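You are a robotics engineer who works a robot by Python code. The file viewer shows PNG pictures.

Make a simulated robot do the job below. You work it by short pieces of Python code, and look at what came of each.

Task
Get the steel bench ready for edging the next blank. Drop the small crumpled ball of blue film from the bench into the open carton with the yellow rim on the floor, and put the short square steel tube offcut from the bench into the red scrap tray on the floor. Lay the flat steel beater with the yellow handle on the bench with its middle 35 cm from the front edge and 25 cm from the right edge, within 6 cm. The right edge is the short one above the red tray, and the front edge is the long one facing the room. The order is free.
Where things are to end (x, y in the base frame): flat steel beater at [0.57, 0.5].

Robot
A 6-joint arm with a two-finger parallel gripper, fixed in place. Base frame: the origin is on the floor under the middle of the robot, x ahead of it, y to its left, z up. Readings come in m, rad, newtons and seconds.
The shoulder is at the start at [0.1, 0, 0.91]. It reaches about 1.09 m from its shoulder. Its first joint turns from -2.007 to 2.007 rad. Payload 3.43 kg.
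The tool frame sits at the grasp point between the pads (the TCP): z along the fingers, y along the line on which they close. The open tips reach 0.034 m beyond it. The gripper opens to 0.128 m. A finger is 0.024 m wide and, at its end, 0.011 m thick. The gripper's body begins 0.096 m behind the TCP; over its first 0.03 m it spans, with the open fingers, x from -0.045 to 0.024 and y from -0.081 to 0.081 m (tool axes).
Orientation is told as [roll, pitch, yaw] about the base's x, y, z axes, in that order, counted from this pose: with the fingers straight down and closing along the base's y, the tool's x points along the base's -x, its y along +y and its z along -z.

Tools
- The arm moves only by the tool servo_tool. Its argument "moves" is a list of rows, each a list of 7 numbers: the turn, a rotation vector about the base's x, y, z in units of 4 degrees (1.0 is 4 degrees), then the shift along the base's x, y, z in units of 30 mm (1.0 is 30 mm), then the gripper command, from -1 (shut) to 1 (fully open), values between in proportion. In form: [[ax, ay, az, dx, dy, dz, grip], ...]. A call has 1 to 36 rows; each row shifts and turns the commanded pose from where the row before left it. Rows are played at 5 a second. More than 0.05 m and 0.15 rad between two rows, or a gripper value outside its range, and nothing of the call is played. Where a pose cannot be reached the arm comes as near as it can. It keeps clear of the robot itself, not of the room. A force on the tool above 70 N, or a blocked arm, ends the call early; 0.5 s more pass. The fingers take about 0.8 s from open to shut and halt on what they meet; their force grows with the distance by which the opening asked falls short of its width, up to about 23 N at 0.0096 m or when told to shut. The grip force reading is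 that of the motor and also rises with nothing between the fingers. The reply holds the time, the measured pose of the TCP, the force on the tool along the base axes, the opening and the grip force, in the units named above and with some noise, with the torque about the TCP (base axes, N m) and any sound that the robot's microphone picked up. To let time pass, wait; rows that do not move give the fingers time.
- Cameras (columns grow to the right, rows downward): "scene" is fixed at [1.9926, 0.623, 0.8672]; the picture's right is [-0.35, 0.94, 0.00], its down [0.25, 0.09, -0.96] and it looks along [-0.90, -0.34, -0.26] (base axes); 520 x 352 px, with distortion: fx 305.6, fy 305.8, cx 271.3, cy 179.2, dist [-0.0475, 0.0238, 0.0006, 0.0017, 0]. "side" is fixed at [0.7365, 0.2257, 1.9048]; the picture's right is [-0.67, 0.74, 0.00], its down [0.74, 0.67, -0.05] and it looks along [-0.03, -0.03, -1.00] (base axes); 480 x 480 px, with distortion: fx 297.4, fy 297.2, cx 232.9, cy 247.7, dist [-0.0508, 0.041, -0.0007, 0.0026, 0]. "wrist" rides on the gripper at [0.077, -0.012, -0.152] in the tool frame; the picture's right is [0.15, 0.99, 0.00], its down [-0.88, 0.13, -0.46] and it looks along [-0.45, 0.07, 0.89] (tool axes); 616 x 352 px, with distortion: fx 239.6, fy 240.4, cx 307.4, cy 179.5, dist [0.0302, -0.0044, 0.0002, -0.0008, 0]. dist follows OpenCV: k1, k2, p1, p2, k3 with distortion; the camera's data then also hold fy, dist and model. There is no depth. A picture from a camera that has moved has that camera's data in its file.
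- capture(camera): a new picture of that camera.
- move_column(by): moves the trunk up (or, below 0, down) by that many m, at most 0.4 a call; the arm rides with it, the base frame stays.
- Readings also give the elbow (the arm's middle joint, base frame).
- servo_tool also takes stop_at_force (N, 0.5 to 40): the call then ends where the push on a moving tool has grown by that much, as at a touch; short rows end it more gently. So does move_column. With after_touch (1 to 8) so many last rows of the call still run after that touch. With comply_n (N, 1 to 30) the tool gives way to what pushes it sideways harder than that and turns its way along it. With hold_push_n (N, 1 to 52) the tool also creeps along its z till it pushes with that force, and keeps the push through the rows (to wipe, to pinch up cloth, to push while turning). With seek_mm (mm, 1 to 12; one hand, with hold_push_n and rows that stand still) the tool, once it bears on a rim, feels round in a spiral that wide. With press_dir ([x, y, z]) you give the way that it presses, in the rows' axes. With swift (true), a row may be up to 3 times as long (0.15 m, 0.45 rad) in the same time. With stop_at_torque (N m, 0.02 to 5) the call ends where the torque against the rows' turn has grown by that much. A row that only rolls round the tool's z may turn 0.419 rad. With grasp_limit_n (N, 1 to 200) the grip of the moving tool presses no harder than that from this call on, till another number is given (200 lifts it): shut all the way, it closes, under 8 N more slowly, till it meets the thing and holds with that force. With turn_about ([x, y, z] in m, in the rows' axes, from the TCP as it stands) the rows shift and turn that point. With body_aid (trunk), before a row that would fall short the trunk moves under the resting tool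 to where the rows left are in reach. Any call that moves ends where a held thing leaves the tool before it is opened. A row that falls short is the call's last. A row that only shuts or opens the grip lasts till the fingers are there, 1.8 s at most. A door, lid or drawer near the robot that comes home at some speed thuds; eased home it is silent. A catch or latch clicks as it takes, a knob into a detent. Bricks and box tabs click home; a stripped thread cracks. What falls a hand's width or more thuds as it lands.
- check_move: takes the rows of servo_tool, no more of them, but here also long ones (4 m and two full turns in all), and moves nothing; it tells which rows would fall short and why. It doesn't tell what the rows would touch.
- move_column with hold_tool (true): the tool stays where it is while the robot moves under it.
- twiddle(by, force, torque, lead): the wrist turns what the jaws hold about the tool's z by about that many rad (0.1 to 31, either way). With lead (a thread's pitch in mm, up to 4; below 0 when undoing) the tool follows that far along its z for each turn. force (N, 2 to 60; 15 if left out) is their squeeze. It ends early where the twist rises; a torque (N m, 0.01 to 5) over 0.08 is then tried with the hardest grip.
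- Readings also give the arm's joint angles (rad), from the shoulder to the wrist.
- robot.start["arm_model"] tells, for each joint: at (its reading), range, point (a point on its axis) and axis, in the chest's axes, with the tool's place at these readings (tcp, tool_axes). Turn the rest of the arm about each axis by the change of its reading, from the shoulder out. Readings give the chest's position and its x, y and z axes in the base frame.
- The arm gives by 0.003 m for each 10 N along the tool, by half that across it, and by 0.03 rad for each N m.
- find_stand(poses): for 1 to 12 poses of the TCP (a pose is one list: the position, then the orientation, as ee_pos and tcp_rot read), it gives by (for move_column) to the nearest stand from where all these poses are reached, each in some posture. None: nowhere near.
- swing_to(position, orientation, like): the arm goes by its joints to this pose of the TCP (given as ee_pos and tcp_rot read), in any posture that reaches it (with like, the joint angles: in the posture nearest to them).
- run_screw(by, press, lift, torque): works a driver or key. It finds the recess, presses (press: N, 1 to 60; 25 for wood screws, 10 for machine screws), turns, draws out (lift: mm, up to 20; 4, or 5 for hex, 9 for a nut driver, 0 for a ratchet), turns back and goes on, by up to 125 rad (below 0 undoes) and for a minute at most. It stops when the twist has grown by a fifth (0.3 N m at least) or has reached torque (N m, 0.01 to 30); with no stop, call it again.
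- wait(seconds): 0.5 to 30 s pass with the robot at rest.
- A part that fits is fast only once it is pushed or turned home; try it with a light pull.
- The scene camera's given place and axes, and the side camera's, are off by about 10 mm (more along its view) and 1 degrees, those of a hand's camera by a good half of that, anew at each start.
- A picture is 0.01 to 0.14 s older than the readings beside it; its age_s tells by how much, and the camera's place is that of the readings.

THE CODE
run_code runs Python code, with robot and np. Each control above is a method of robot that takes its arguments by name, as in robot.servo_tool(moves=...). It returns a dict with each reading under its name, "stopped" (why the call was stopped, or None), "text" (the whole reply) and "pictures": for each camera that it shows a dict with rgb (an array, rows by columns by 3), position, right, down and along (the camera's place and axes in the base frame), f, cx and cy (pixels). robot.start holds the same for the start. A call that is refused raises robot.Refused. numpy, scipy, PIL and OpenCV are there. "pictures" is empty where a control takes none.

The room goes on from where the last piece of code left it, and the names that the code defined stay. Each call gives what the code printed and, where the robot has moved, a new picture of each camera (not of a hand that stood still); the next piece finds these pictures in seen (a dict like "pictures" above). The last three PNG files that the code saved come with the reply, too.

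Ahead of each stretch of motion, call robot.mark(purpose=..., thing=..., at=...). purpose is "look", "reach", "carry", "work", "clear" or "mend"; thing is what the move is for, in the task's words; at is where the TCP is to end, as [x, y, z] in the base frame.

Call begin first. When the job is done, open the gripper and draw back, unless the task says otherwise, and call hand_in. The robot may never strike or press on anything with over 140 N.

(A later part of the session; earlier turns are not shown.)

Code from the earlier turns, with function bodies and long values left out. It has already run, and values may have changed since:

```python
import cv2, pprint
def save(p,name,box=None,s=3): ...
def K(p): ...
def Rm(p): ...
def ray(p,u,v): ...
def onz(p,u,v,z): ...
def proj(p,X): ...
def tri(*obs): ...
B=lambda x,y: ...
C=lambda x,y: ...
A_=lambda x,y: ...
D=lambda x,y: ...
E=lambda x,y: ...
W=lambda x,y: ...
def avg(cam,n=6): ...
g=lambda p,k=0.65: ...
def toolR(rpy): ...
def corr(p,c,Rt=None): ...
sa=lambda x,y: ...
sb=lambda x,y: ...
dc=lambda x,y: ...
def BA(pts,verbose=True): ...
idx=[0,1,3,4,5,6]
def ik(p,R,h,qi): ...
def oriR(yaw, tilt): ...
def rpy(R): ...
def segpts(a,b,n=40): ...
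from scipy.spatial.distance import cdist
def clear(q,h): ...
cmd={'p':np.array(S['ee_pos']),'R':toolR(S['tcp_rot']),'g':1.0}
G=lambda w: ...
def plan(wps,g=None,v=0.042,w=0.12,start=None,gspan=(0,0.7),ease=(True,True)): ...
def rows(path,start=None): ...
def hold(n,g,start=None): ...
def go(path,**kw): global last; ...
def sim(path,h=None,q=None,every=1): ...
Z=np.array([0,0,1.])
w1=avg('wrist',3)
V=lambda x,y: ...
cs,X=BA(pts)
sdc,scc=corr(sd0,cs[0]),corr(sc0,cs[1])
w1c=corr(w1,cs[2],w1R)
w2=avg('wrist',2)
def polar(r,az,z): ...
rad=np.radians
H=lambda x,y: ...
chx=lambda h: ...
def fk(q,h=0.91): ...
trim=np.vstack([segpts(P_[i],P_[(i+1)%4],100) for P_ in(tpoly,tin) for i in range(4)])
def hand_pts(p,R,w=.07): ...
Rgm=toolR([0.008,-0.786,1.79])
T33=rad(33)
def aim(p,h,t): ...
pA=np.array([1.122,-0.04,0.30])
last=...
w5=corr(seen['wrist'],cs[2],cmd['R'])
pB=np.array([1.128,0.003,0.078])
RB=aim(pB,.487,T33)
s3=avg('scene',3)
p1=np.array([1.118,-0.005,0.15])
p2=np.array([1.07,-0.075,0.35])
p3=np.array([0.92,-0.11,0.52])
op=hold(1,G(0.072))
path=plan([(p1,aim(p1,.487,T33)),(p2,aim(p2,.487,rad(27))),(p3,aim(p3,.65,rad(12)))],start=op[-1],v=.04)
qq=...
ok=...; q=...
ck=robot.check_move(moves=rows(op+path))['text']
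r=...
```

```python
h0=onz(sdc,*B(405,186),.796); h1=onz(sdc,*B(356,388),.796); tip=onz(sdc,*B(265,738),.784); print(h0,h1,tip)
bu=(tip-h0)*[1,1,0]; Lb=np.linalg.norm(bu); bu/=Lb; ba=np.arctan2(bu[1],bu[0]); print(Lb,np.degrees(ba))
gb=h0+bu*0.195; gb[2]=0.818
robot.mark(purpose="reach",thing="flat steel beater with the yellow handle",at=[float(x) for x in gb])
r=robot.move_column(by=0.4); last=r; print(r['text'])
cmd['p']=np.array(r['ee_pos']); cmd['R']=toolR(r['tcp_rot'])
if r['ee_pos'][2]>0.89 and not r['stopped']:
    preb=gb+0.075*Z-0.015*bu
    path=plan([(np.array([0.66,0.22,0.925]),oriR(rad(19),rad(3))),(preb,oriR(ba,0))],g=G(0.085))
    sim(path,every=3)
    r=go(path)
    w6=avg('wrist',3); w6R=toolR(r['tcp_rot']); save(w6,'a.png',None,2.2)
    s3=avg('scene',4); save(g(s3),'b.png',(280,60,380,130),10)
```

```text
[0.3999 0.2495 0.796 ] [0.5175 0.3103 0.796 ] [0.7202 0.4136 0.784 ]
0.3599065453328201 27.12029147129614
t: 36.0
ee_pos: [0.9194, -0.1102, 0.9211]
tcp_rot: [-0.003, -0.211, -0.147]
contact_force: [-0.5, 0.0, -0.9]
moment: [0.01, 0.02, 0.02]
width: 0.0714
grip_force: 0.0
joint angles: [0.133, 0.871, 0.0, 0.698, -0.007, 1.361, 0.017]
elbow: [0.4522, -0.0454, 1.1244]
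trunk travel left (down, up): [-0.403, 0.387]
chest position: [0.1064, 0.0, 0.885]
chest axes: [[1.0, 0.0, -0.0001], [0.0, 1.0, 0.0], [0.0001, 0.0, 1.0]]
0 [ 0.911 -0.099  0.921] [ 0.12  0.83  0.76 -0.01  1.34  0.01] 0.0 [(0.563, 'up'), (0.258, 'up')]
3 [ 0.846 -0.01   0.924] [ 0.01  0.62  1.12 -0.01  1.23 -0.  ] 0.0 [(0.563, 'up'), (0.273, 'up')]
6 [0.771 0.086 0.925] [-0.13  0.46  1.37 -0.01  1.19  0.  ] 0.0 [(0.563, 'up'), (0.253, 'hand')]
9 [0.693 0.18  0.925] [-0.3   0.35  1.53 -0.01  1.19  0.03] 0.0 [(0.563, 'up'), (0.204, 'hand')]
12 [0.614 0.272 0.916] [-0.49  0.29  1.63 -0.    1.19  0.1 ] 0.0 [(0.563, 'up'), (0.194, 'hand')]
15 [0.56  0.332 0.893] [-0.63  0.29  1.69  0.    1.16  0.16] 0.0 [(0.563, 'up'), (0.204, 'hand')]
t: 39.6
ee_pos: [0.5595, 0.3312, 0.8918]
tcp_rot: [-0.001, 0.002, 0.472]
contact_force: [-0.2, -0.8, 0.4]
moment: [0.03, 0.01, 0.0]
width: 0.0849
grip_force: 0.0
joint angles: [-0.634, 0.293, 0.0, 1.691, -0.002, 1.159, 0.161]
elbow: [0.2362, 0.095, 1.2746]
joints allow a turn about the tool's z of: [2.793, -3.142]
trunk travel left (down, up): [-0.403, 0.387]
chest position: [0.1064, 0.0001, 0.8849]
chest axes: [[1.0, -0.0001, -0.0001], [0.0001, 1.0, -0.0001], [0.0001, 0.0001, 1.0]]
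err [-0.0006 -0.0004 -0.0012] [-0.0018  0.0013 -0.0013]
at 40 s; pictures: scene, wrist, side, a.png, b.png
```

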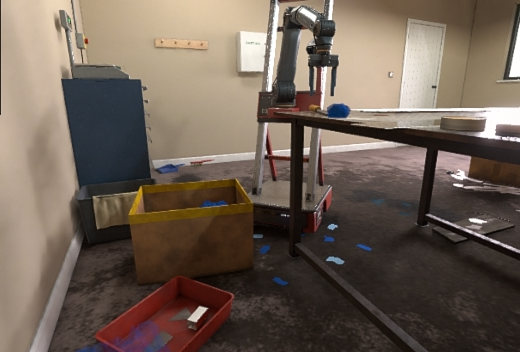

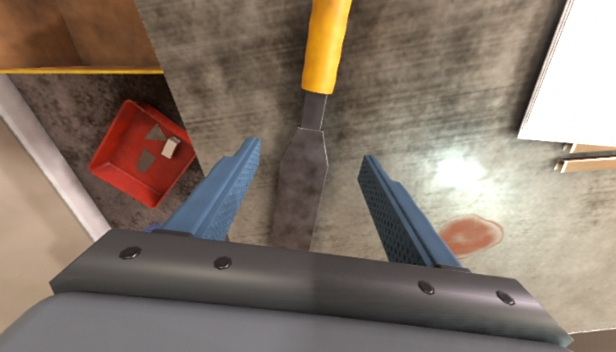

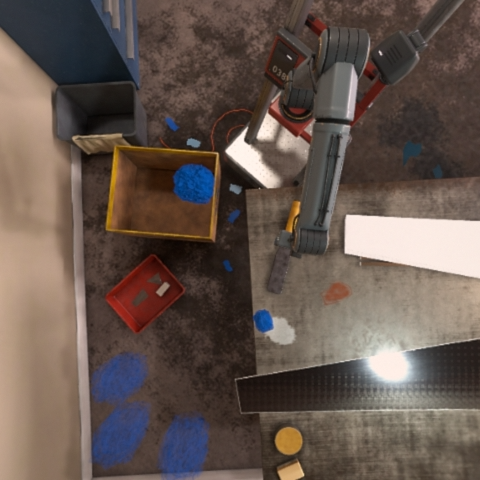

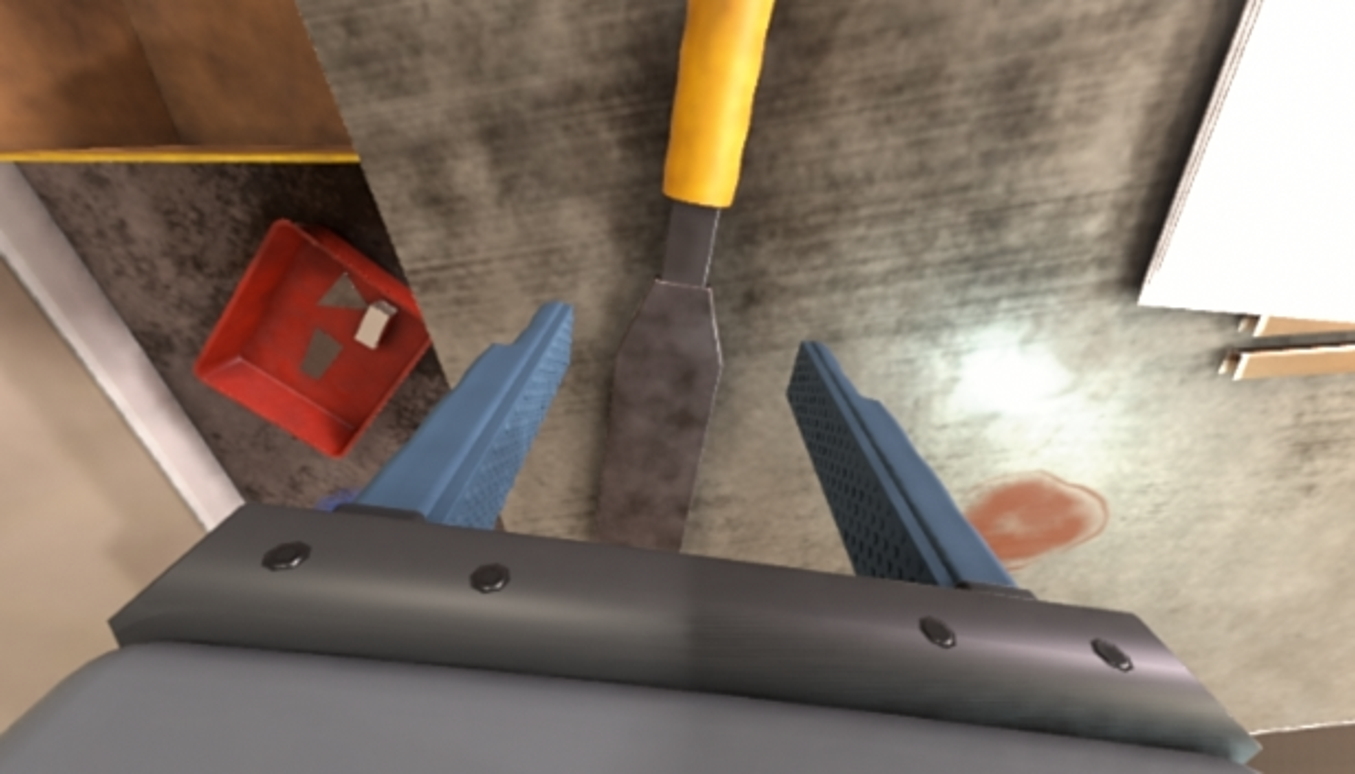

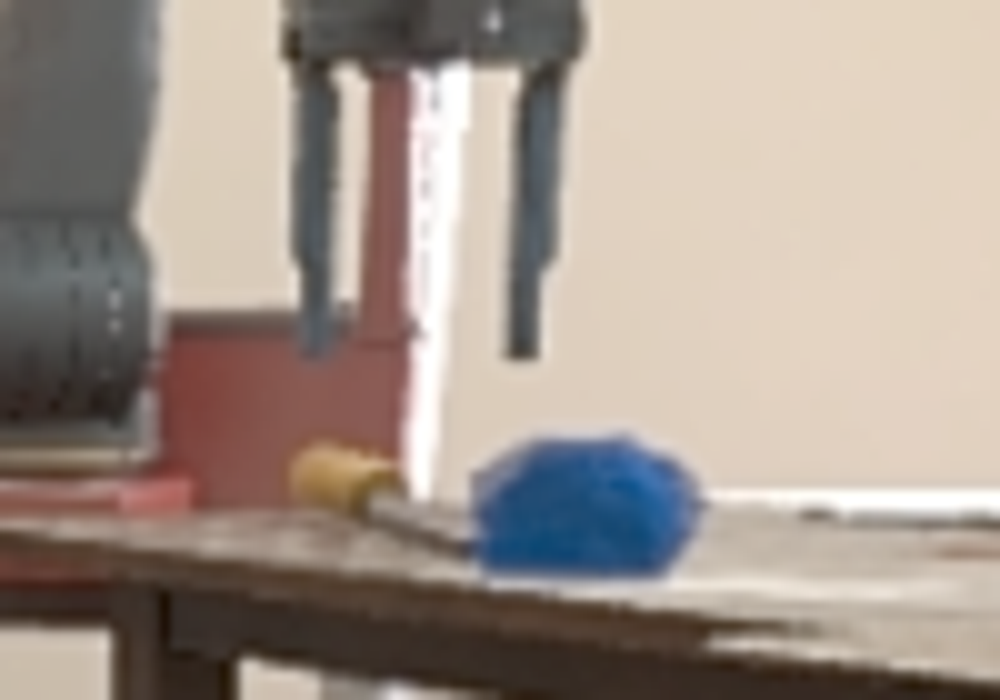

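```python
w6c=corr(w6,cs[2],w6R)
save(g(w6),'a.png',(250,0,380,260),4.5)
save(g(w1,1.0),'b.png',(330,0,616,50),5)
sc6=avg('scene',8); save(g(sc6),'c.png',(300,95,345,125),22)
for z in(.781,.787,.793):
    a,b,c,d,e,f=[onz(w6c,*V(*k),z) for k in[(617,355),(722,368),(656,280),(711,288),(597,530),(683,545)]]
    print(z,'shoulder',(a+b)/2,np.linalg.norm(a-b),'root',(c+d)/2,np.linalg.norm(c-d),'mid',(e+f)/2,np.linalg.norm(e-f))
print('handle end',tri((w6c,*V(698,199)),(sdc,*B(356,388))))
print('handle end',tri((w6c,*V(698,199)),(scc,280+375/10-.5,60+480/10-.5)))
w2c=corr(w2,cs[2],Rgm)
# blade's left edge seen from two hand poses: intersect the two planes
def plane(p,a,b):
    o,d1=ray(p,*a);_,d2=ray(p,*b);n=np.cross(d1,d2);return n/np.linalg.norm(n),o
n1,o1=plane(w1c,V(800,39),V(1300,18)); n2,o2=plane(w6c,V(721,375),V(684,540)); n3,o3=plane(w2c,W(810,49),W(1225,38))
for x in(.6,.65,.7):
    print([np.linalg.solve(np.array([na,n2,[1,0,0]]),[na@oa,n2@o2,x]) for na,oa in((n1,o1),(n3,o3))])
```

```text
0.781 shoulder [0.5939 0.3473 0.781 ] 0.05825938228536196 root [0.5546 0.328  0.781 ] 0.0285075660638053 mid [0.7077 0.4047 0.781 ] 0.05763378122010855
0.787 shoulder [0.5917 0.3458 0.787 ] 0.056948901088772465 root [0.5533 0.327  0.787 ] 0.027866319489920174 mid [0.703  0.4019 0.787 ] 0.056337372236447136
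0.793 shoulder [0.5895 0.3444 0.793 ] 0.05563841989218292 root [0.552 0.326 0.793] 0.027225072916035098 mid [0.6982 0.3992 0.793 ] 0.05504096325278576
handle end (array([0.5167, 0.3095, 0.7918]), [0.001099484340255948, 0.0010994843402560097])
handle end (array([0.5162, 0.3056, 0.8042]), [0.0017365806585071964, 0.0017365806585071708])
[array([0.6   , 0.3811, 0.7925]), array([0.6   , 0.3809, 0.7936])]
[array([0.65  , 0.4064, 0.7902]), array([0.65  , 0.4063, 0.7909])]
[array([0.7   , 0.4316, 0.7879]), array([0.7   , 0.4316, 0.7882])]
at 40 s; pictures: a.png, b.png, c.png
```

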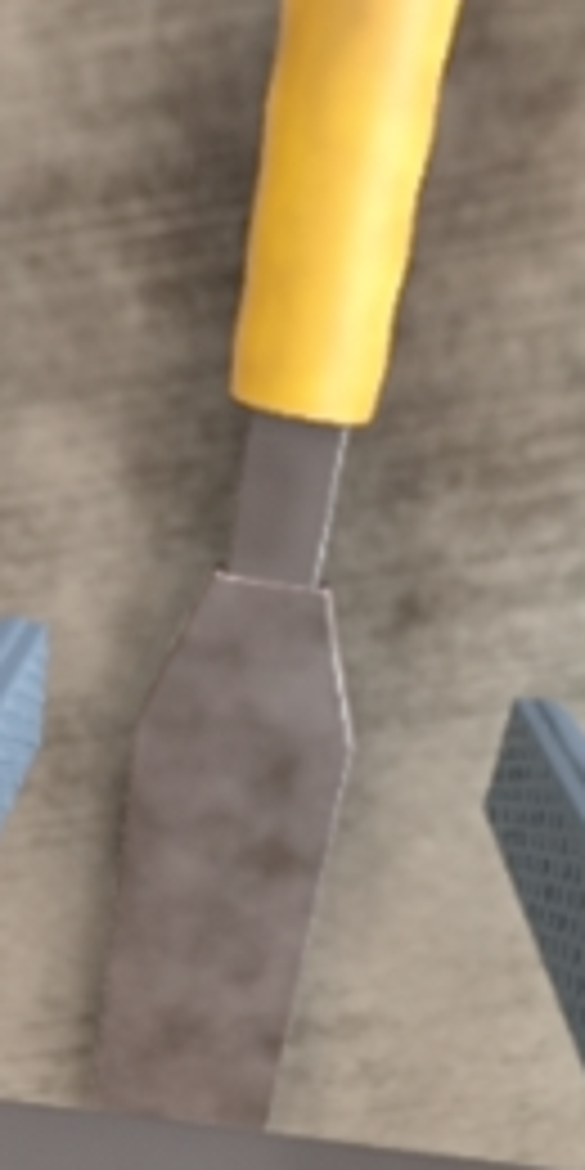

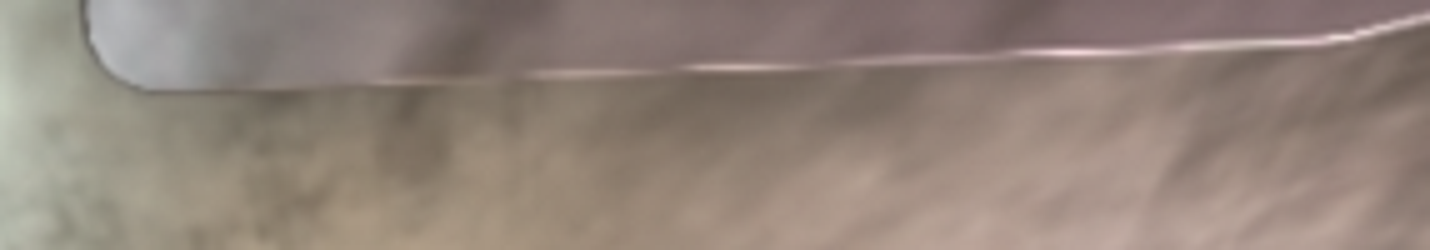

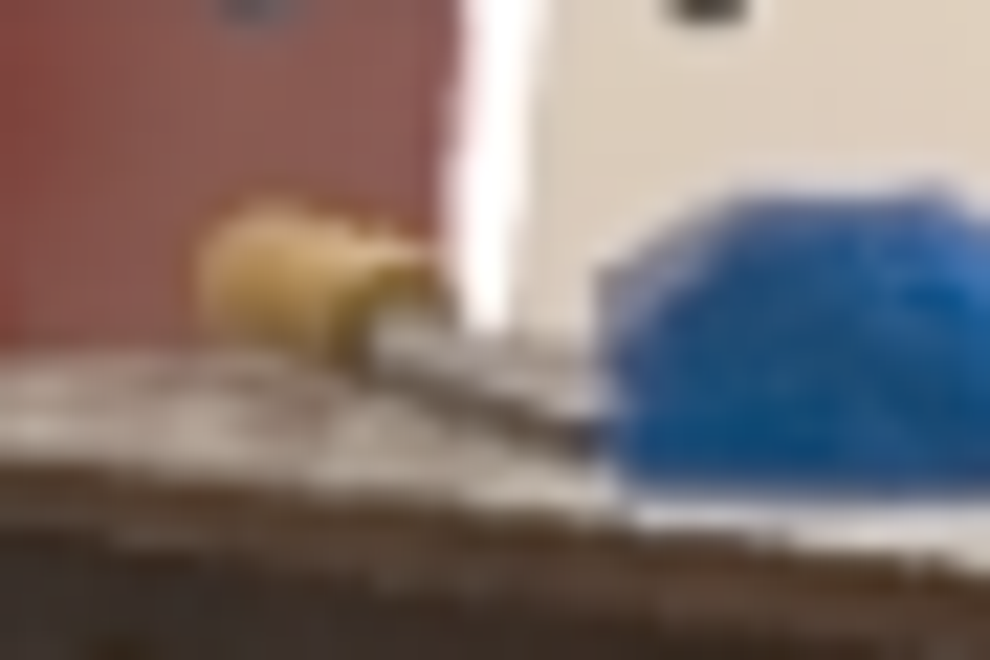

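```python
ba=rad(27.0); bu=np.array([np.cos(ba),np.sin(ba),0])
gb=np.array([0.5895,0.3444,0.8185])+0.012*bu; Rb=oriR(ba,0)
robot.mark(purpose="reach",thing="flat steel beater with the yellow handle",at=[float(x) for x in gb])
path=plan([(gb+0.025*Z-0.004*bu,Rb),(gb,Rb)],v=.02)
r=go(path)
if abs(r['contact_force'][2])<4:
    r=go(hold(1,-1))
w7=avg('wrist',2); save(w7,'a.png',None,2)
```

```text
t: 41.4
ee_pos: [0.6016, 0.3516, 0.8193]
tcp_rot: [0.001, 0.004, 0.472]
contact_force: [0.1, -0.2, 0.5]
moment: [-0.01, 0.01, 0.01]
width: 0.0849
grip_force: 0.0
joint angles: [-0.616, 0.459, 0.0, 1.632, 0.0, 1.054, 0.143]
elbow: [0.2923, 0.1284, 1.2433]
joints allow a turn about the tool's z of: [2.793, -3.142]
trunk travel left (down, up): [-0.403, 0.387]
chest position: [0.1064, 0.0001, 0.885]
chest axes: [[1.0, 0.0, 0.0], [0.0, 1.0, -0.0001], [0.0, 0.0001, 1.0]]
err [0.0014 0.0018 0.0008] [-0.0009  0.004   0.0008]
t: 42.6
ee_pos: [0.6016, 0.3516, 0.8191]
tcp_rot: [0.001, 0.002, 0.472]
contact_force: [-0.1, 0.0, -0.3]
mean force: [0.02, -0.1, 0.04]
moment: [0.03, 0.04, -0.02]
width: 0.0558
grip_force: 22.9
joint angles: [-0.618, 0.459, 0.0, 1.632, 0.0, 1.054, 0.143]
elbow: [0.2923, 0.1284, 1.2433]
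joints allow a turn about the tool's z of: [2.793, -3.142]
trunk travel left (down, up): [-0.403, 0.387]
chest position: [0.1064, 0.0001, 0.8849]
chest axes: [[1.0, 0.0, 0.0], [0.0, 1.0, -0.0001], [0.0, 0.0001, 1.0]]
err [0.0014 0.0018 0.0006] [-0.      0.0022  0.0008]
at 43 s; pictures: scene, wrist, side, a.png
```

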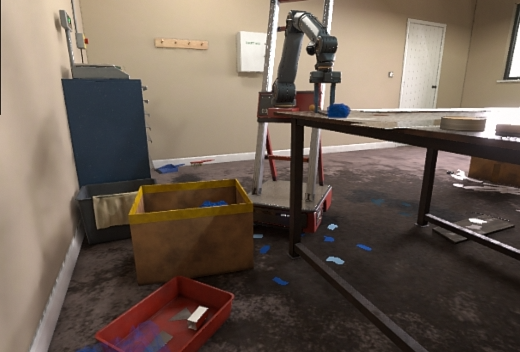

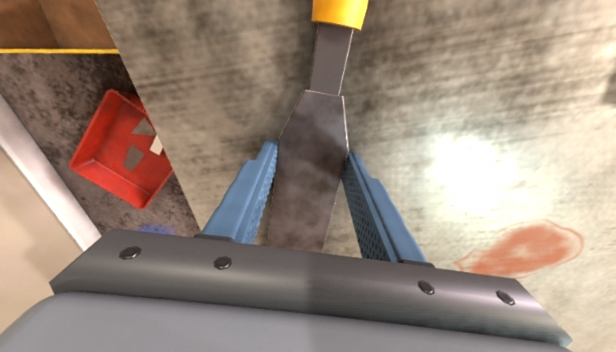

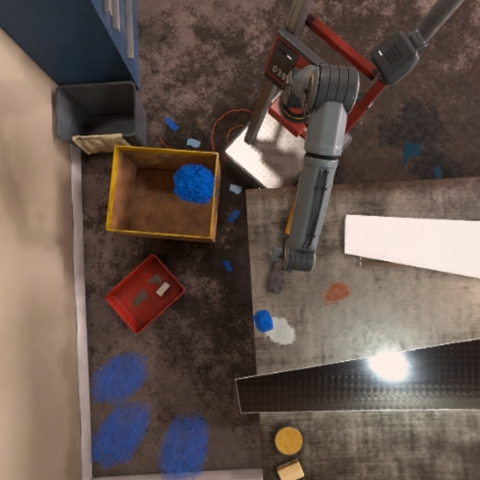

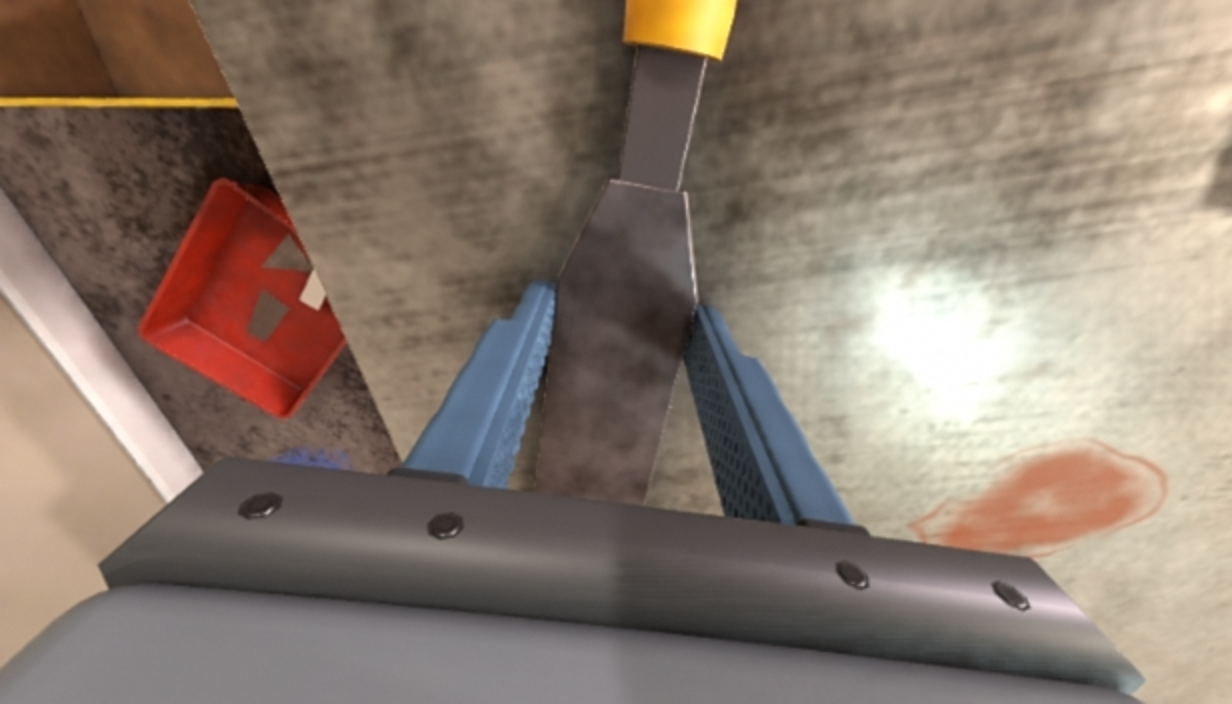

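```python
pa=rad(40); pu=np.array([np.cos(pa),np.sin(pa),0]); pp=np.array([0.57,0.5,0.8185])+0.043*pu; Rp=oriR(pa,0)
robot.mark(purpose="carry",thing="flat steel beater with the yellow handle",at=[float(x) for x in pp])
r=go(plan([(gb+0.03*Z,Rb)],v=.014))
w8=avg('wrist',2); save(w8,'a.png',None,2)
def handle_px(p):
    im=p['rgb'].astype(float); m=(im[...,0]>170)&(im[...,2]<0.45*im[...,0])&(im[...,1]>0.55*im[...,0]); m[:,:280]=0; m[:,400:]=0; m[150:]=0
    v,u=np.nonzero(m); return (u.mean(),v.max(),len(u)) if len(u) else None
a,b=handle_px(w7),handle_px(w8); print(a,b)
if b and abs(a[1]-b[1])<8 and r['width']>.05 and r['contact_force'][2]<-1.5:
    r=go(plan([((gb+pp)/2+0.042*Z,oriR((pa+ba)/2,0)),(pp+0.028*Z,Rp),(pp+0.010*Z,Rp)],v=.024))
    w9=avg('wrist',2); print(handle_px(w9))
```

```text
t: 44.2
ee_pos: [0.5994, 0.3495, 0.8489]
tcp_rot: [0.001, 0.0, 0.472]
contact_force: [-0.7, 0.1, -9.1]
moment: [0.02, -0.07, 0.04]
width: 0.0558
grip_force: 23.3
joint angles: [-0.618, 0.422, 0.0, 1.613, 0.0, 1.107, 0.145]
elbow: [0.2813, 0.1221, 1.2524]
joints allow a turn about the tool's z of: [2.793, -3.142]
trunk travel left (down, up): [-0.403, 0.387]
chest position: [0.1066, 0.0002, 0.8849]
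chest axes: [[1.0, 0.0, -0.0003], [0.0, 1.0, -0.0002], [0.0003, 0.0002, 1.0]]
err [-0.0008 -0.0003  0.0004] [0.0009 0.0005 0.0008]
(np.float64(337.05723204994797), np.int64(29), 961) (np.float64(335.1817237798546), np.int64(29), 963)
t: 46.9
ee_pos: [0.6053, 0.5286, 0.8308]
tcp_rot: [0.0, 0.001, 0.701]
contact_force: [-0.8, 0.4, -9.1]
moment: [0.09, -0.07, -0.01]
width: 0.0558
grip_force: 23.4
joint angles: [-0.817, 0.737, 0.0, 1.14, 0.002, 1.267, 0.117]
elbow: [0.321, 0.2268, 1.1691]
joints allow a turn about the tool's z of: [2.793, -3.142]
trunk travel left (down, up): [-0.403, 0.387]
chest position: [0.1066, 0.0003, 0.8849]
chest axes: [[1.0, 0.0, -0.0003], [0.0, 1.0, -0.0004], [0.0003, 0.0004, 1.0]]
err [0.0024 0.001  0.0023] [-0.0006  0.0008  0.0029]
(np.float64(340.32394366197184), np.int64(29), 639)
at 47 s; pictures: scene, wrist, side, a.png
```

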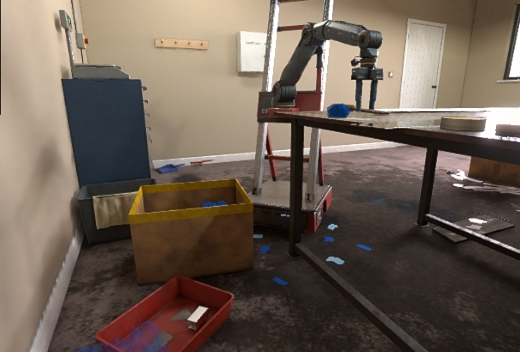

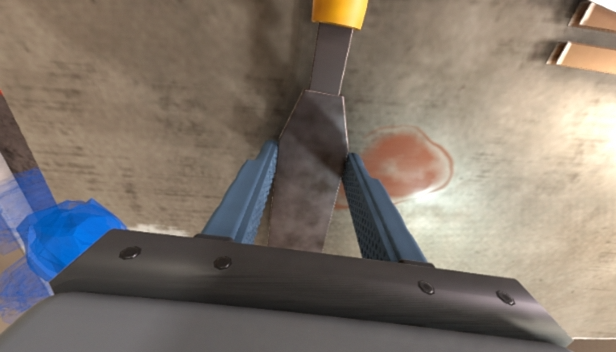

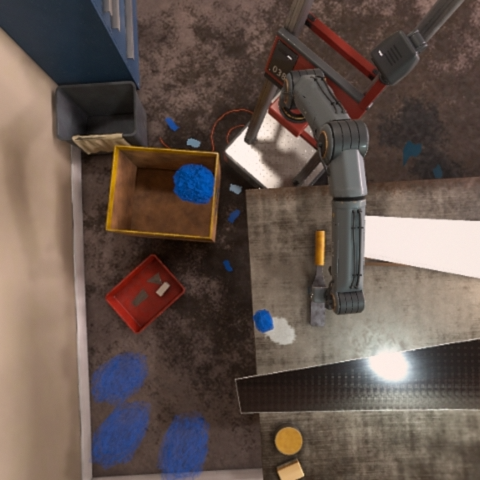

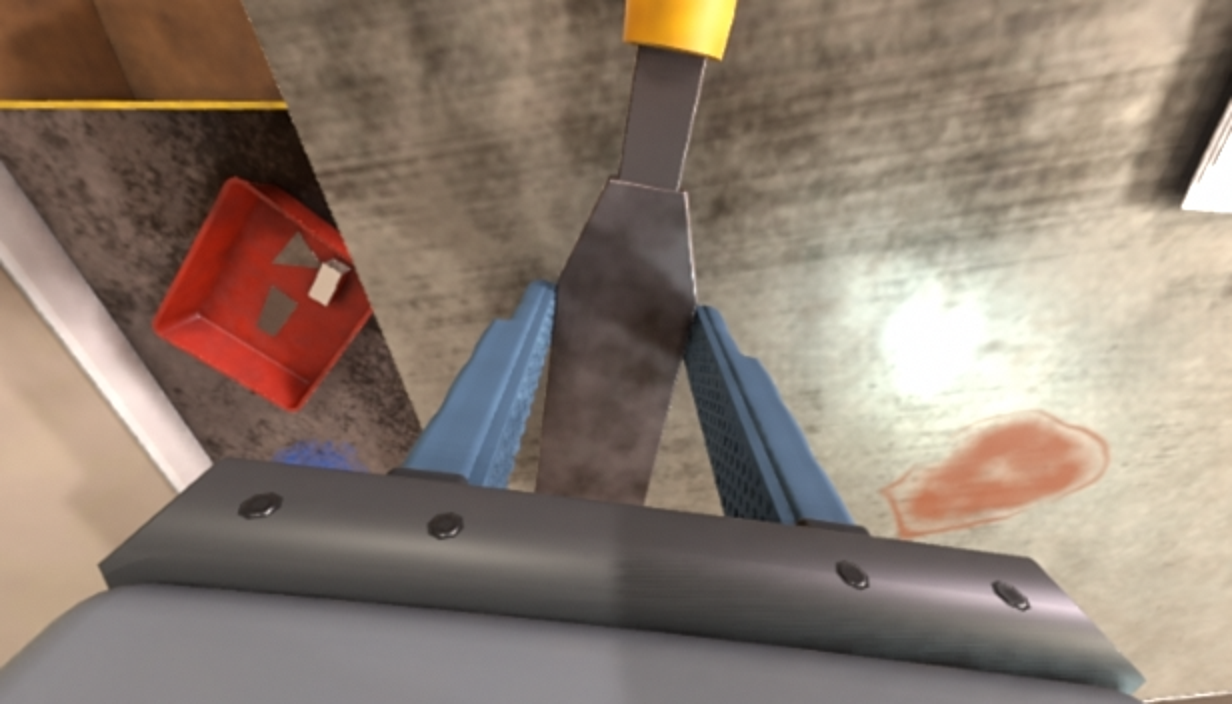

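```python
r=go(plan([(pp-0.002*Z,Rp)],v=.004,ease=(False,False)),stop_at_force=6)
cmd['p'][2]=r['ee_pos'][2]
ball=np.array([0.8236,0.4487,0.808]); ya=rad(36); yu=np.array([np.cos(ya),np.sin(ya),0]); Rbl=oriR(ya,rad(15))
preball=ball+0.115*Z-0.035*yu
if r['ee_pos'][2]<0.822 and r['contact_force'][2]>-6:
    up=np.array([cmd['p'][0]+.008,cmd['p'][1]-.003,0.875])
    robot.mark(purpose="clear",thing="flat steel beater with the yellow handle",at=[float(x) for x in up])
    op=hold(1,G(0.085))
    full=plan([(up,Rp),(np.array([.70,.485,.92]),oriR(rad(38),rad(7))),(preball,Rbl)],start=op[-1],g=G(0.118),gspan=(.25,.8),v=.034)
    sim(full,every=2)
    r=go(op+full[:3])
    robot.mark(purpose="reach",thing="small crumpled ball of blue film",at=[float(x) for x in ball+0.014*Z])
    r=go(full[3:])
    w10=avg('wrist',3); w10R=toolR(r['tcp_rot']); save(w10,'a.png',None,2.2)
```

```text
t: 48.5
ee_pos: [0.6026, 0.5283, 0.8191]
tcp_rot: [-0.001, 0.002, 0.701]
contact_force: [-0.6, 0.0, -9.6]
moment: [0.09, -0.13, 0.03]
width: 0.0558
grip_force: 22.8
joint angles: [-0.817, 0.744, 0.0, 1.152, 0.002, 1.248, 0.119]
elbow: [0.3209, 0.2307, 1.1645]
joints allow a turn about the tool's z of: [2.793, -3.142]
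trunk travel left (down, up): [-0.4, 0.39]
chest position: [0.1066, 0.0003, 0.8849]
chest axes: [[1.0, 0.0, -0.0003], [0.0, 1.0, -0.0003], [0.0003, 0.0003, 1.0]]
stopped in row 4: the force on the tool changed by as much as was asked; the commanded pose now lies on the row's line, as far along as the tool got
err [-0.0003  0.0007  0.0026] [-0.0021  0.0009  0.0029]
at 49 s; pictures: scene, wrist, side
```

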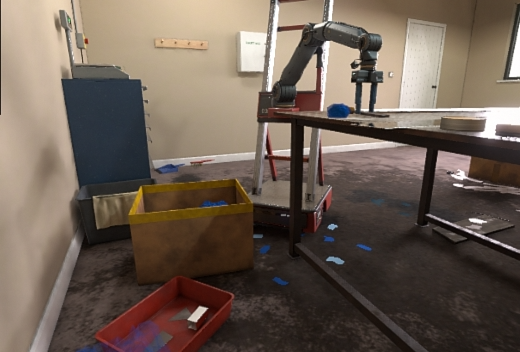

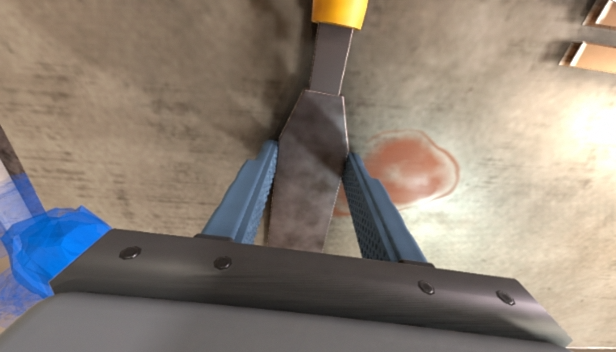

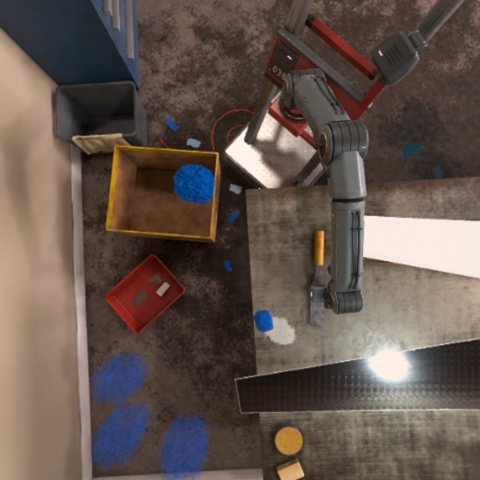

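```python
up=np.array([cmd['p'][0]+.006,cmd['p'][1]-.002,0.868])
robot.mark(purpose="clear",thing="flat steel beater with the yellow handle",at=[float(x) for x in up])
op=hold(1,G(0.085))
r=go(op+plan([(up,Rp)],start=op[-1],v=.03,ease=(True,False)))
robot.mark(purpose="reach",thing="small crumpled ball of blue film",at=[float(x) for x in ball+0.014*Z])
full=plan([(np.array([.69,.487,.915]),oriR(rad(38),rad(7))),(preball,Rbl)],g=G(0.118),gspan=(.1,.8),v=.036,ease=(False,True))
sim(full,every=2)
r=go(full)
w10=avg('wrist',3); w10R=toolR(r['tcp_rot']); save(w10,'a.png',None,2.2)
```

```text
t: 50.2
ee_pos: [0.6089, 0.5253, 0.8673]
tcp_rot: [0.0, 0.002, 0.701]
contact_force: [0.1, -0.4, 0.4]
moment: [0.01, -0.03, 0.0]
width: 0.0847
grip_force: 0.0
joint angles: [-0.806, 0.723, 0.0, 1.075, 0.002, 1.346, 0.108]
elbow: [0.3186, 0.2225, 1.1717]
joints allow a turn about the tool's z of: [2.793, -2.967]
trunk travel left (down, up): [-0.4, 0.39]
chest position: [0.1064, 0.0001, 0.885]
chest axes: [[1.0, 0.0, -0.0001], [0.0, 1.0, -0.0002], [0.0001, 0.0002, 1.0]]
err [-0.     -0.0003 -0.0007] [-0.0013  0.0015  0.0029]
0 [0.632 0.515 0.887] [-0.78  0.72  1.04 -0.    1.35  0.09] 0.0 [(0.563, 'up'), (0.24, 'up')]
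2 [0.683 0.49  0.914] [-0.71  0.72  0.98 -0.    1.33  0.04] 0.0 [(0.563, 'up'), (0.235, 'hand')]
4 [0.739 0.461 0.921] [-0.63  0.74  0.93  0.    1.28 -0.02] 0.0 [(0.563, 'up'), (0.212, 'hand')]
6 [0.786 0.434 0.923] [-0.56  0.77  0.88  0.02  1.24 -0.07] 0.0 [(0.563, 'up'), (0.197, 'hand')]
7 [0.795 0.428 0.923] [-0.55  0.78  0.86  0.02  1.24 -0.08] 0.0 [(0.563, 'up'), (0.195, 'hand')]
t: 52.6
ee_pos: [0.7932, 0.4269, 0.9238]
tcp_rot: [-0.002, -0.263, 0.632]
contact_force: [0.3, 0.4, 0.8]
moment: [0.03, 0.02, 0.03]
width: 0.1179
grip_force: 0.1
joint angles: [-0.55, 0.77, 0.0, 0.878, 0.021, 1.23, -0.086]
elbow: [0.3827, 0.17, 1.1592]
joints allow a turn about the tool's z of: [2.967, -2.793]
trunk travel left (down, up): [-0.4, 0.39]
chest position: [0.1064, 0.0001, 0.8849]
chest axes: [[1.0, 0.0, -0.0001], [0.0, 1.0, -0.0001], [0.0001, 0.0001, 1.0]]
err [-0.0021 -0.0012  0.0008] [-0.0009 -0.0021  0.0032]
at 53 s; pictures: scene, wrist, side, a.png
```

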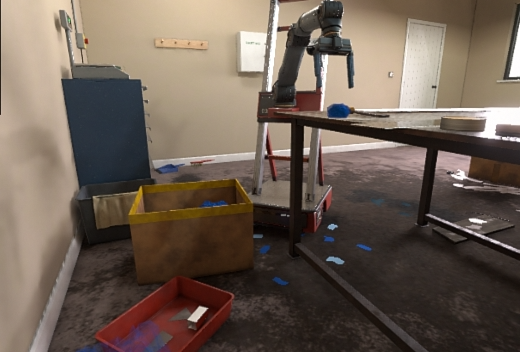

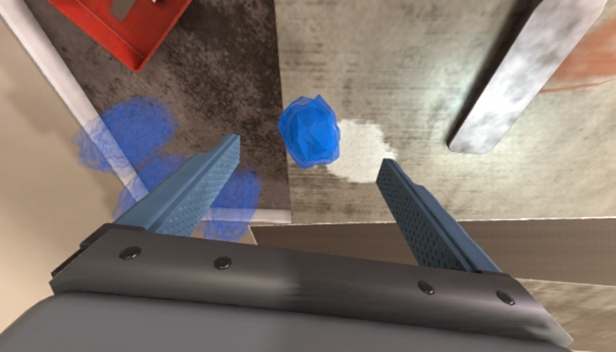

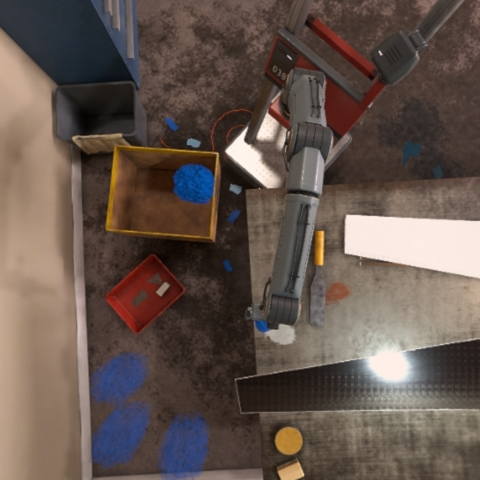

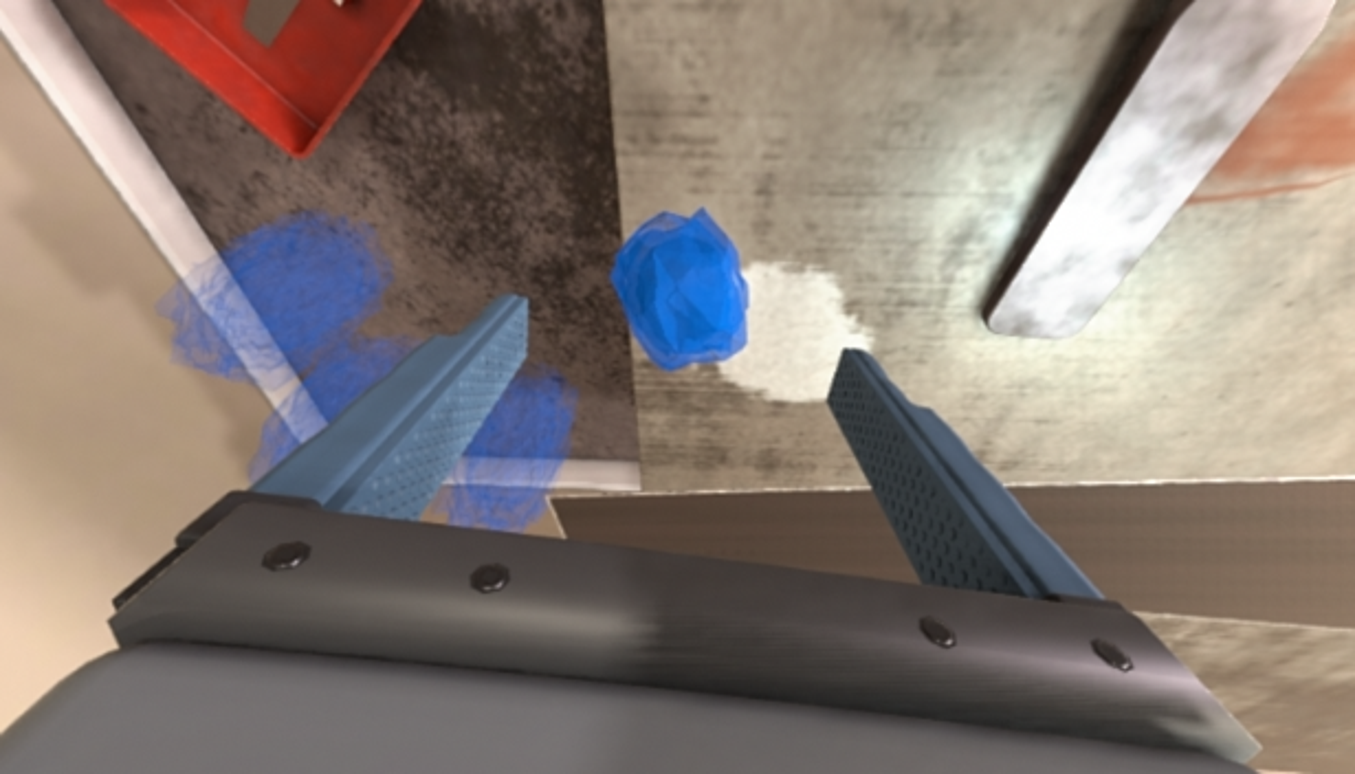

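```python
w10c=corr(w10,cs[2],w10R)
im=w10['rgb']; m=((im[...,2]>im[...,0]+45)&(im[...,2]>120)).astype(np.uint8); m[:,:272]=0;m[:,348:]=0;m[:88]=0;m[175:]=0
ct=max(cv2.findContours(m,cv2.RETR_EXTERNAL,cv2.CHAIN_APPROX_NONE)[0],key=len)[:,0]
O=np.array([onz(w10c,u,v,.809) for u,v in ct.astype(float)])
for a in range(20,75,8):
    u=np.array([np.cos(rad(a)),np.sin(rad(a)),0]); v=np.cross(Z,u)
    c=u*((O@u).max()+(O@u).min())/2+v*((O@v).max()+(O@v).min())/2
    print(a,'across',np.ptp(O@v).round(4),'along',np.ptp(O@u).round(4),c)
print(O.mean(0))
```

```text
20 across 0.085 along 0.0974 [0.823  0.4505 0.    ]
28 across 0.0819 along 0.0999 [0.823  0.4501 0.    ]
36 across 0.0785 along 0.1005 [0.8232 0.4495 0.    ]
44 across 0.074 along 0.0991 [0.8237 0.4488 0.    ]
52 across 0.0699 along 0.0961 [0.824  0.4488 0.    ]
60 across 0.0682 along 0.0937 [0.8223 0.4487 0.    ]
68 across 0.0709 along 0.0934 [0.8229 0.449  0.    ]
[0.8214 0.448  0.809 ]
at 53 s; pictures: none, as the robot has not moved
```

```python
Rbl=oriR(rad(56),rad(14)); ball=np.array([0.8228,0.4486,0.809]); gball=ball-0.016*Rbl[:,2]
robot.mark(purpose="reach",thing="small crumpled ball of blue film",at=[float(x) for x in gball])
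path=plan([(gball-0.05*Rbl[:,2],oriR(rad(53),rad(14))),(gball,Rbl)],v=.024,w=.1)
sim(path,every=2)
r=go(path)
r=go(hold(1,-1),grasp_limit_n=10)
w11=avg('wrist',2); save(w11,'a.png',None,2)
```

```text
0 [0.798 0.429 0.918] [-0.55  0.79  0.85  0.03  1.24 -0.12] 0.0 [(0.563, 'up'), (0.19, 'hand')]
2 [0.809 0.432 0.891] [-0.53  0.85  0.8   0.08  1.24 -0.32] 0.0 [(0.563, 'up'), (0.161, 'hand')]
4 [0.818 0.44  0.849] [-0.52  0.92  0.78  0.11  1.22 -0.46] 0.0 [(0.563, 'up'), (0.119, 'hand')]
6 [0.821 0.445 0.825] [-0.53  0.95  0.79  0.11  1.19 -0.48] 0.0 [(0.563, 'up'), (0.096, 'hand')]
t: 54.5
ee_pos: [0.8185, 0.4453, 0.8251]
tcp_rot: [0.003, -0.243, 0.977]
contact_force: [0.4, 0.0, 0.5]
moment: [-0.02, 0.02, 0.05]
width: 0.1179
grip_force: 0.1
joint angles: [-0.527, 0.939, 0.0, 0.801, 0.115, 1.187, -0.48]
elbow: [0.4205, 0.1842, 1.0986]
joints allow a turn about the tool's z of: [3.491, -2.443]
trunk travel left (down, up): [-0.4, 0.39]
chest position: [0.1064, 0.0001, 0.885]
chest axes: [[1.0, 0.0, -0.0001], [0.0, 1.0, -0.0001], [0.0001, 0.0001, 1.0]]
err [-0.0021 -0.0001  0.0006] [0.0005 0.0032 0.0003]
t: 57.6
ee_pos: [0.817, 0.4456, 0.8262]
tcp_rot: [0.003, -0.241, 0.977]
contact_force: [0.3, 0.3, -0.6]
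mean force: [-0.03, -0.04, 0.06]
moment: [0.0, -0.02, -0.01]
width: 0.0674
grip_force: 7.9
joint angles: [-0.529, 0.941, 0.0, 0.794, 0.113, 1.19, -0.478]
elbow: [0.4225, 0.1833, 1.0997]
joints allow a turn about the tool's z of: [3.491, -2.443]
trunk travel left (down, up): [-0.4, 0.39]
chest position: [0.1064, 0.0001, 0.8849]
chest axes: [[1.0, 0.0, -0.0001], [0.0, 1.0, -0.0001], [0.0001, 0.0001, 1.0]]
err [-0.0036  0.0002  0.0017] [-0.0011  0.0043  0.0003]
at 58 s; pictures: scene, wrist, side, a.png
```

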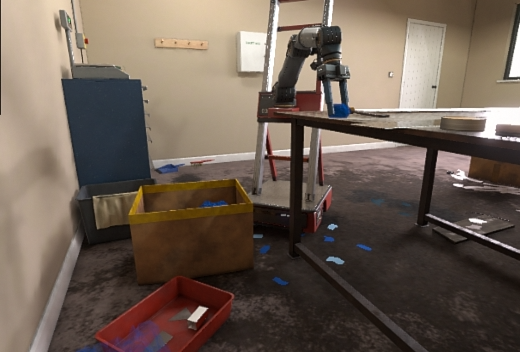

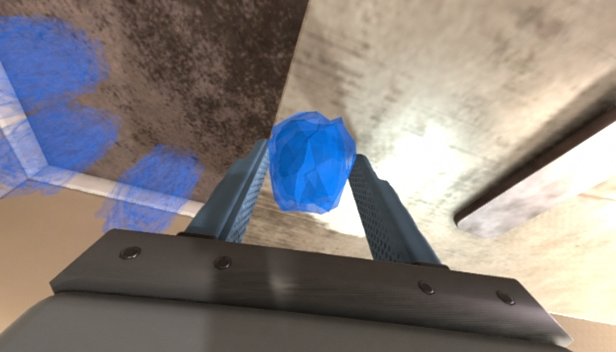

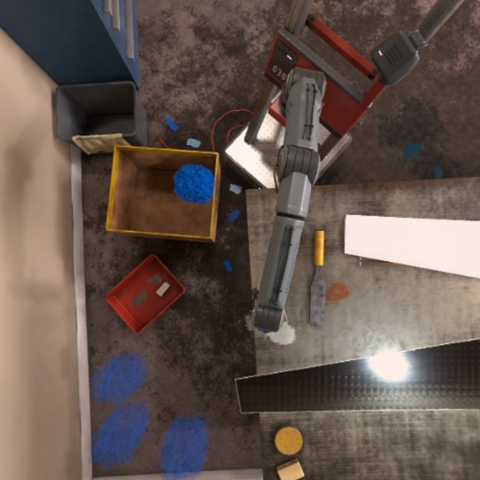

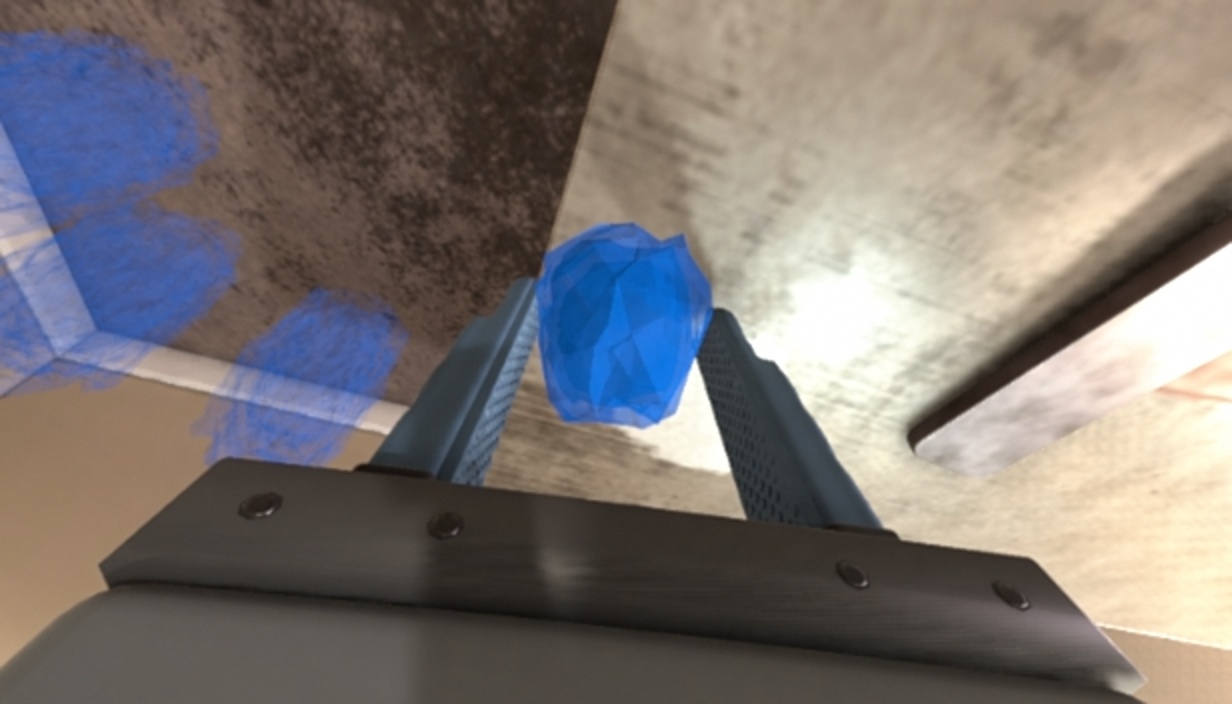

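```python
pc=np.array([0.75,-0.335,0.31]); Rc=aim(pc,.885,rad(8))
wps=[(gball+np.array([0.002,-0.012,0.06]),oriR(rad(52),rad(14))),(np.array([0.85,0.15,0.87]),oriR(rad(20),rad(11))),(np.array([0.80,-0.22,0.62]),oriR(rad(-17),rad(8))),(np.array([0.755,-0.325,0.42]),Rc),(pc,Rc)]
path=plan(wps,v=.043,w=.12); print(len(path))
sim(path,every=2)
ck=robot.check_move(moves=rows(path))['text']; print(ck)
qq=np.array(last['joint angles']); ok=True
for b in path:
    qq,e=ik(b['p'],b['R'],.885,qq); c=clear(qq,.885); ok&=(e<.002 and c[0][0]>.04 and c[1][0]>.04)
if ok and 'every row' in ck:
    robot.mark(purpose="carry",thing="small crumpled ball of blue film",at=[float(x) for x in pc])
    r=go(path)
```

```text
29
0 [0.821 0.444 0.839] [-0.53  0.94  0.76  0.11  1.22 -0.46] 0.0 [(0.563, 'up'), (0.11, 'hand')]
2 [0.825 0.417 0.884] [-0.5   0.89  0.75  0.08  1.28 -0.35] 0.0 [(0.563, 'up'), (0.153, 'hand')]
4 [0.836 0.333 0.881] [-0.41  0.79  0.94  0.06  1.2  -0.27] 0.0 [(0.563, 'up'), (0.158, 'hand')]
6 [0.845 0.247 0.877] [-0.31  0.72  1.06  0.05  1.15 -0.23] 0.0 [(0.563, 'up'), (0.18, 'hand')]
8 [0.85  0.162 0.871] [-0.2   0.68  1.15  0.04  1.12 -0.18] 0.0 [(0.563, 'up'), (0.213, 'hand')]
10 [0.848 0.079 0.853] [-0.1   0.66  1.24  0.03  1.07 -0.15] 0.0 [(0.551, 'hand'), (0.243, 'hand')]
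12 [0.841 0.002 0.816] [ 0.01  0.66  1.32  0.03  0.99 -0.14] 0.0 [(0.508, 'hand'), (0.265, 'hand')]
14 [ 0.831 -0.068  0.768] [ 0.1   0.69  1.38  0.03  0.91 -0.12] 0.0 [(0.457, 'hand'), (0.271, 'cam')]
16 [ 0.82  -0.133  0.713] [ 0.19  0.75  1.42  0.02  0.82 -0.09] 0.0 [(0.404, 'hand'), (0.271, 'up')]
18 [ 0.807 -0.192  0.653] [ 0.27  0.84  1.42  0.01  0.74 -0.05] 0.0 [(0.351, 'hand'), (0.269, 'up')]
20 [ 0.792 -0.245  0.588] [ 0.34  0.94  1.4   0.    0.66 -0.02] 0.0 [(0.3, 'hand'), (0.266, 'up')]
22 [ 0.773 -0.29   0.517] [ 0.41  1.06  1.37  0.    0.57 -0.02] 0.0 [(0.256, 'hand'), (0.259, 'up')]
24 [ 0.757 -0.321  0.439] [ 0.46  1.2   1.3  -0.    0.5   0.01] 0.0 [(0.217, 'hand'), (0.242, 'up')]
26 [ 0.751 -0.333  0.355] [ 0.48  1.37  1.17 -0.    0.46  0.  ] 0.0 [(0.18, 'hand'), (0.218, 'up')]
28 [ 0.75  -0.335  0.31 ] [ 0.48  1.48  1.07  0.    0.45 -0.  ] 0.0 [(0.168, 'hand'), (0.202, 'elb')]
every row is in reach
t: 63.9
ee_pos: [0.7475, -0.3346, 0.3082]
tcp_rot: [-0.001, -0.137, -0.478]
contact_force: [0.7, -1.2, 0.8]
moment: [0.01, -0.01, 0.0]
width: 0.0674
grip_force: 8.6
joint angles: [0.478, 1.477, 0.0, 1.075, -0.005, 0.452, 0.005]
elbow: [0.4784, -0.1949, 0.8836]
joints allow a turn about the tool's z of: [2.967, -2.967]
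trunk travel left (down, up): [-0.4, 0.39]
chest position: [0.1064, -0.0001, 0.885]
chest axes: [[1.0, 0.0, -0.0001], [0.0, 1.0, 0.0001], [0.0001, -0.0001, 1.0]]
err [-0.0025  0.0004 -0.0018] [0.0003 0.0028 0.002 ]
at 64 s; pictures: scene, wrist, side
```

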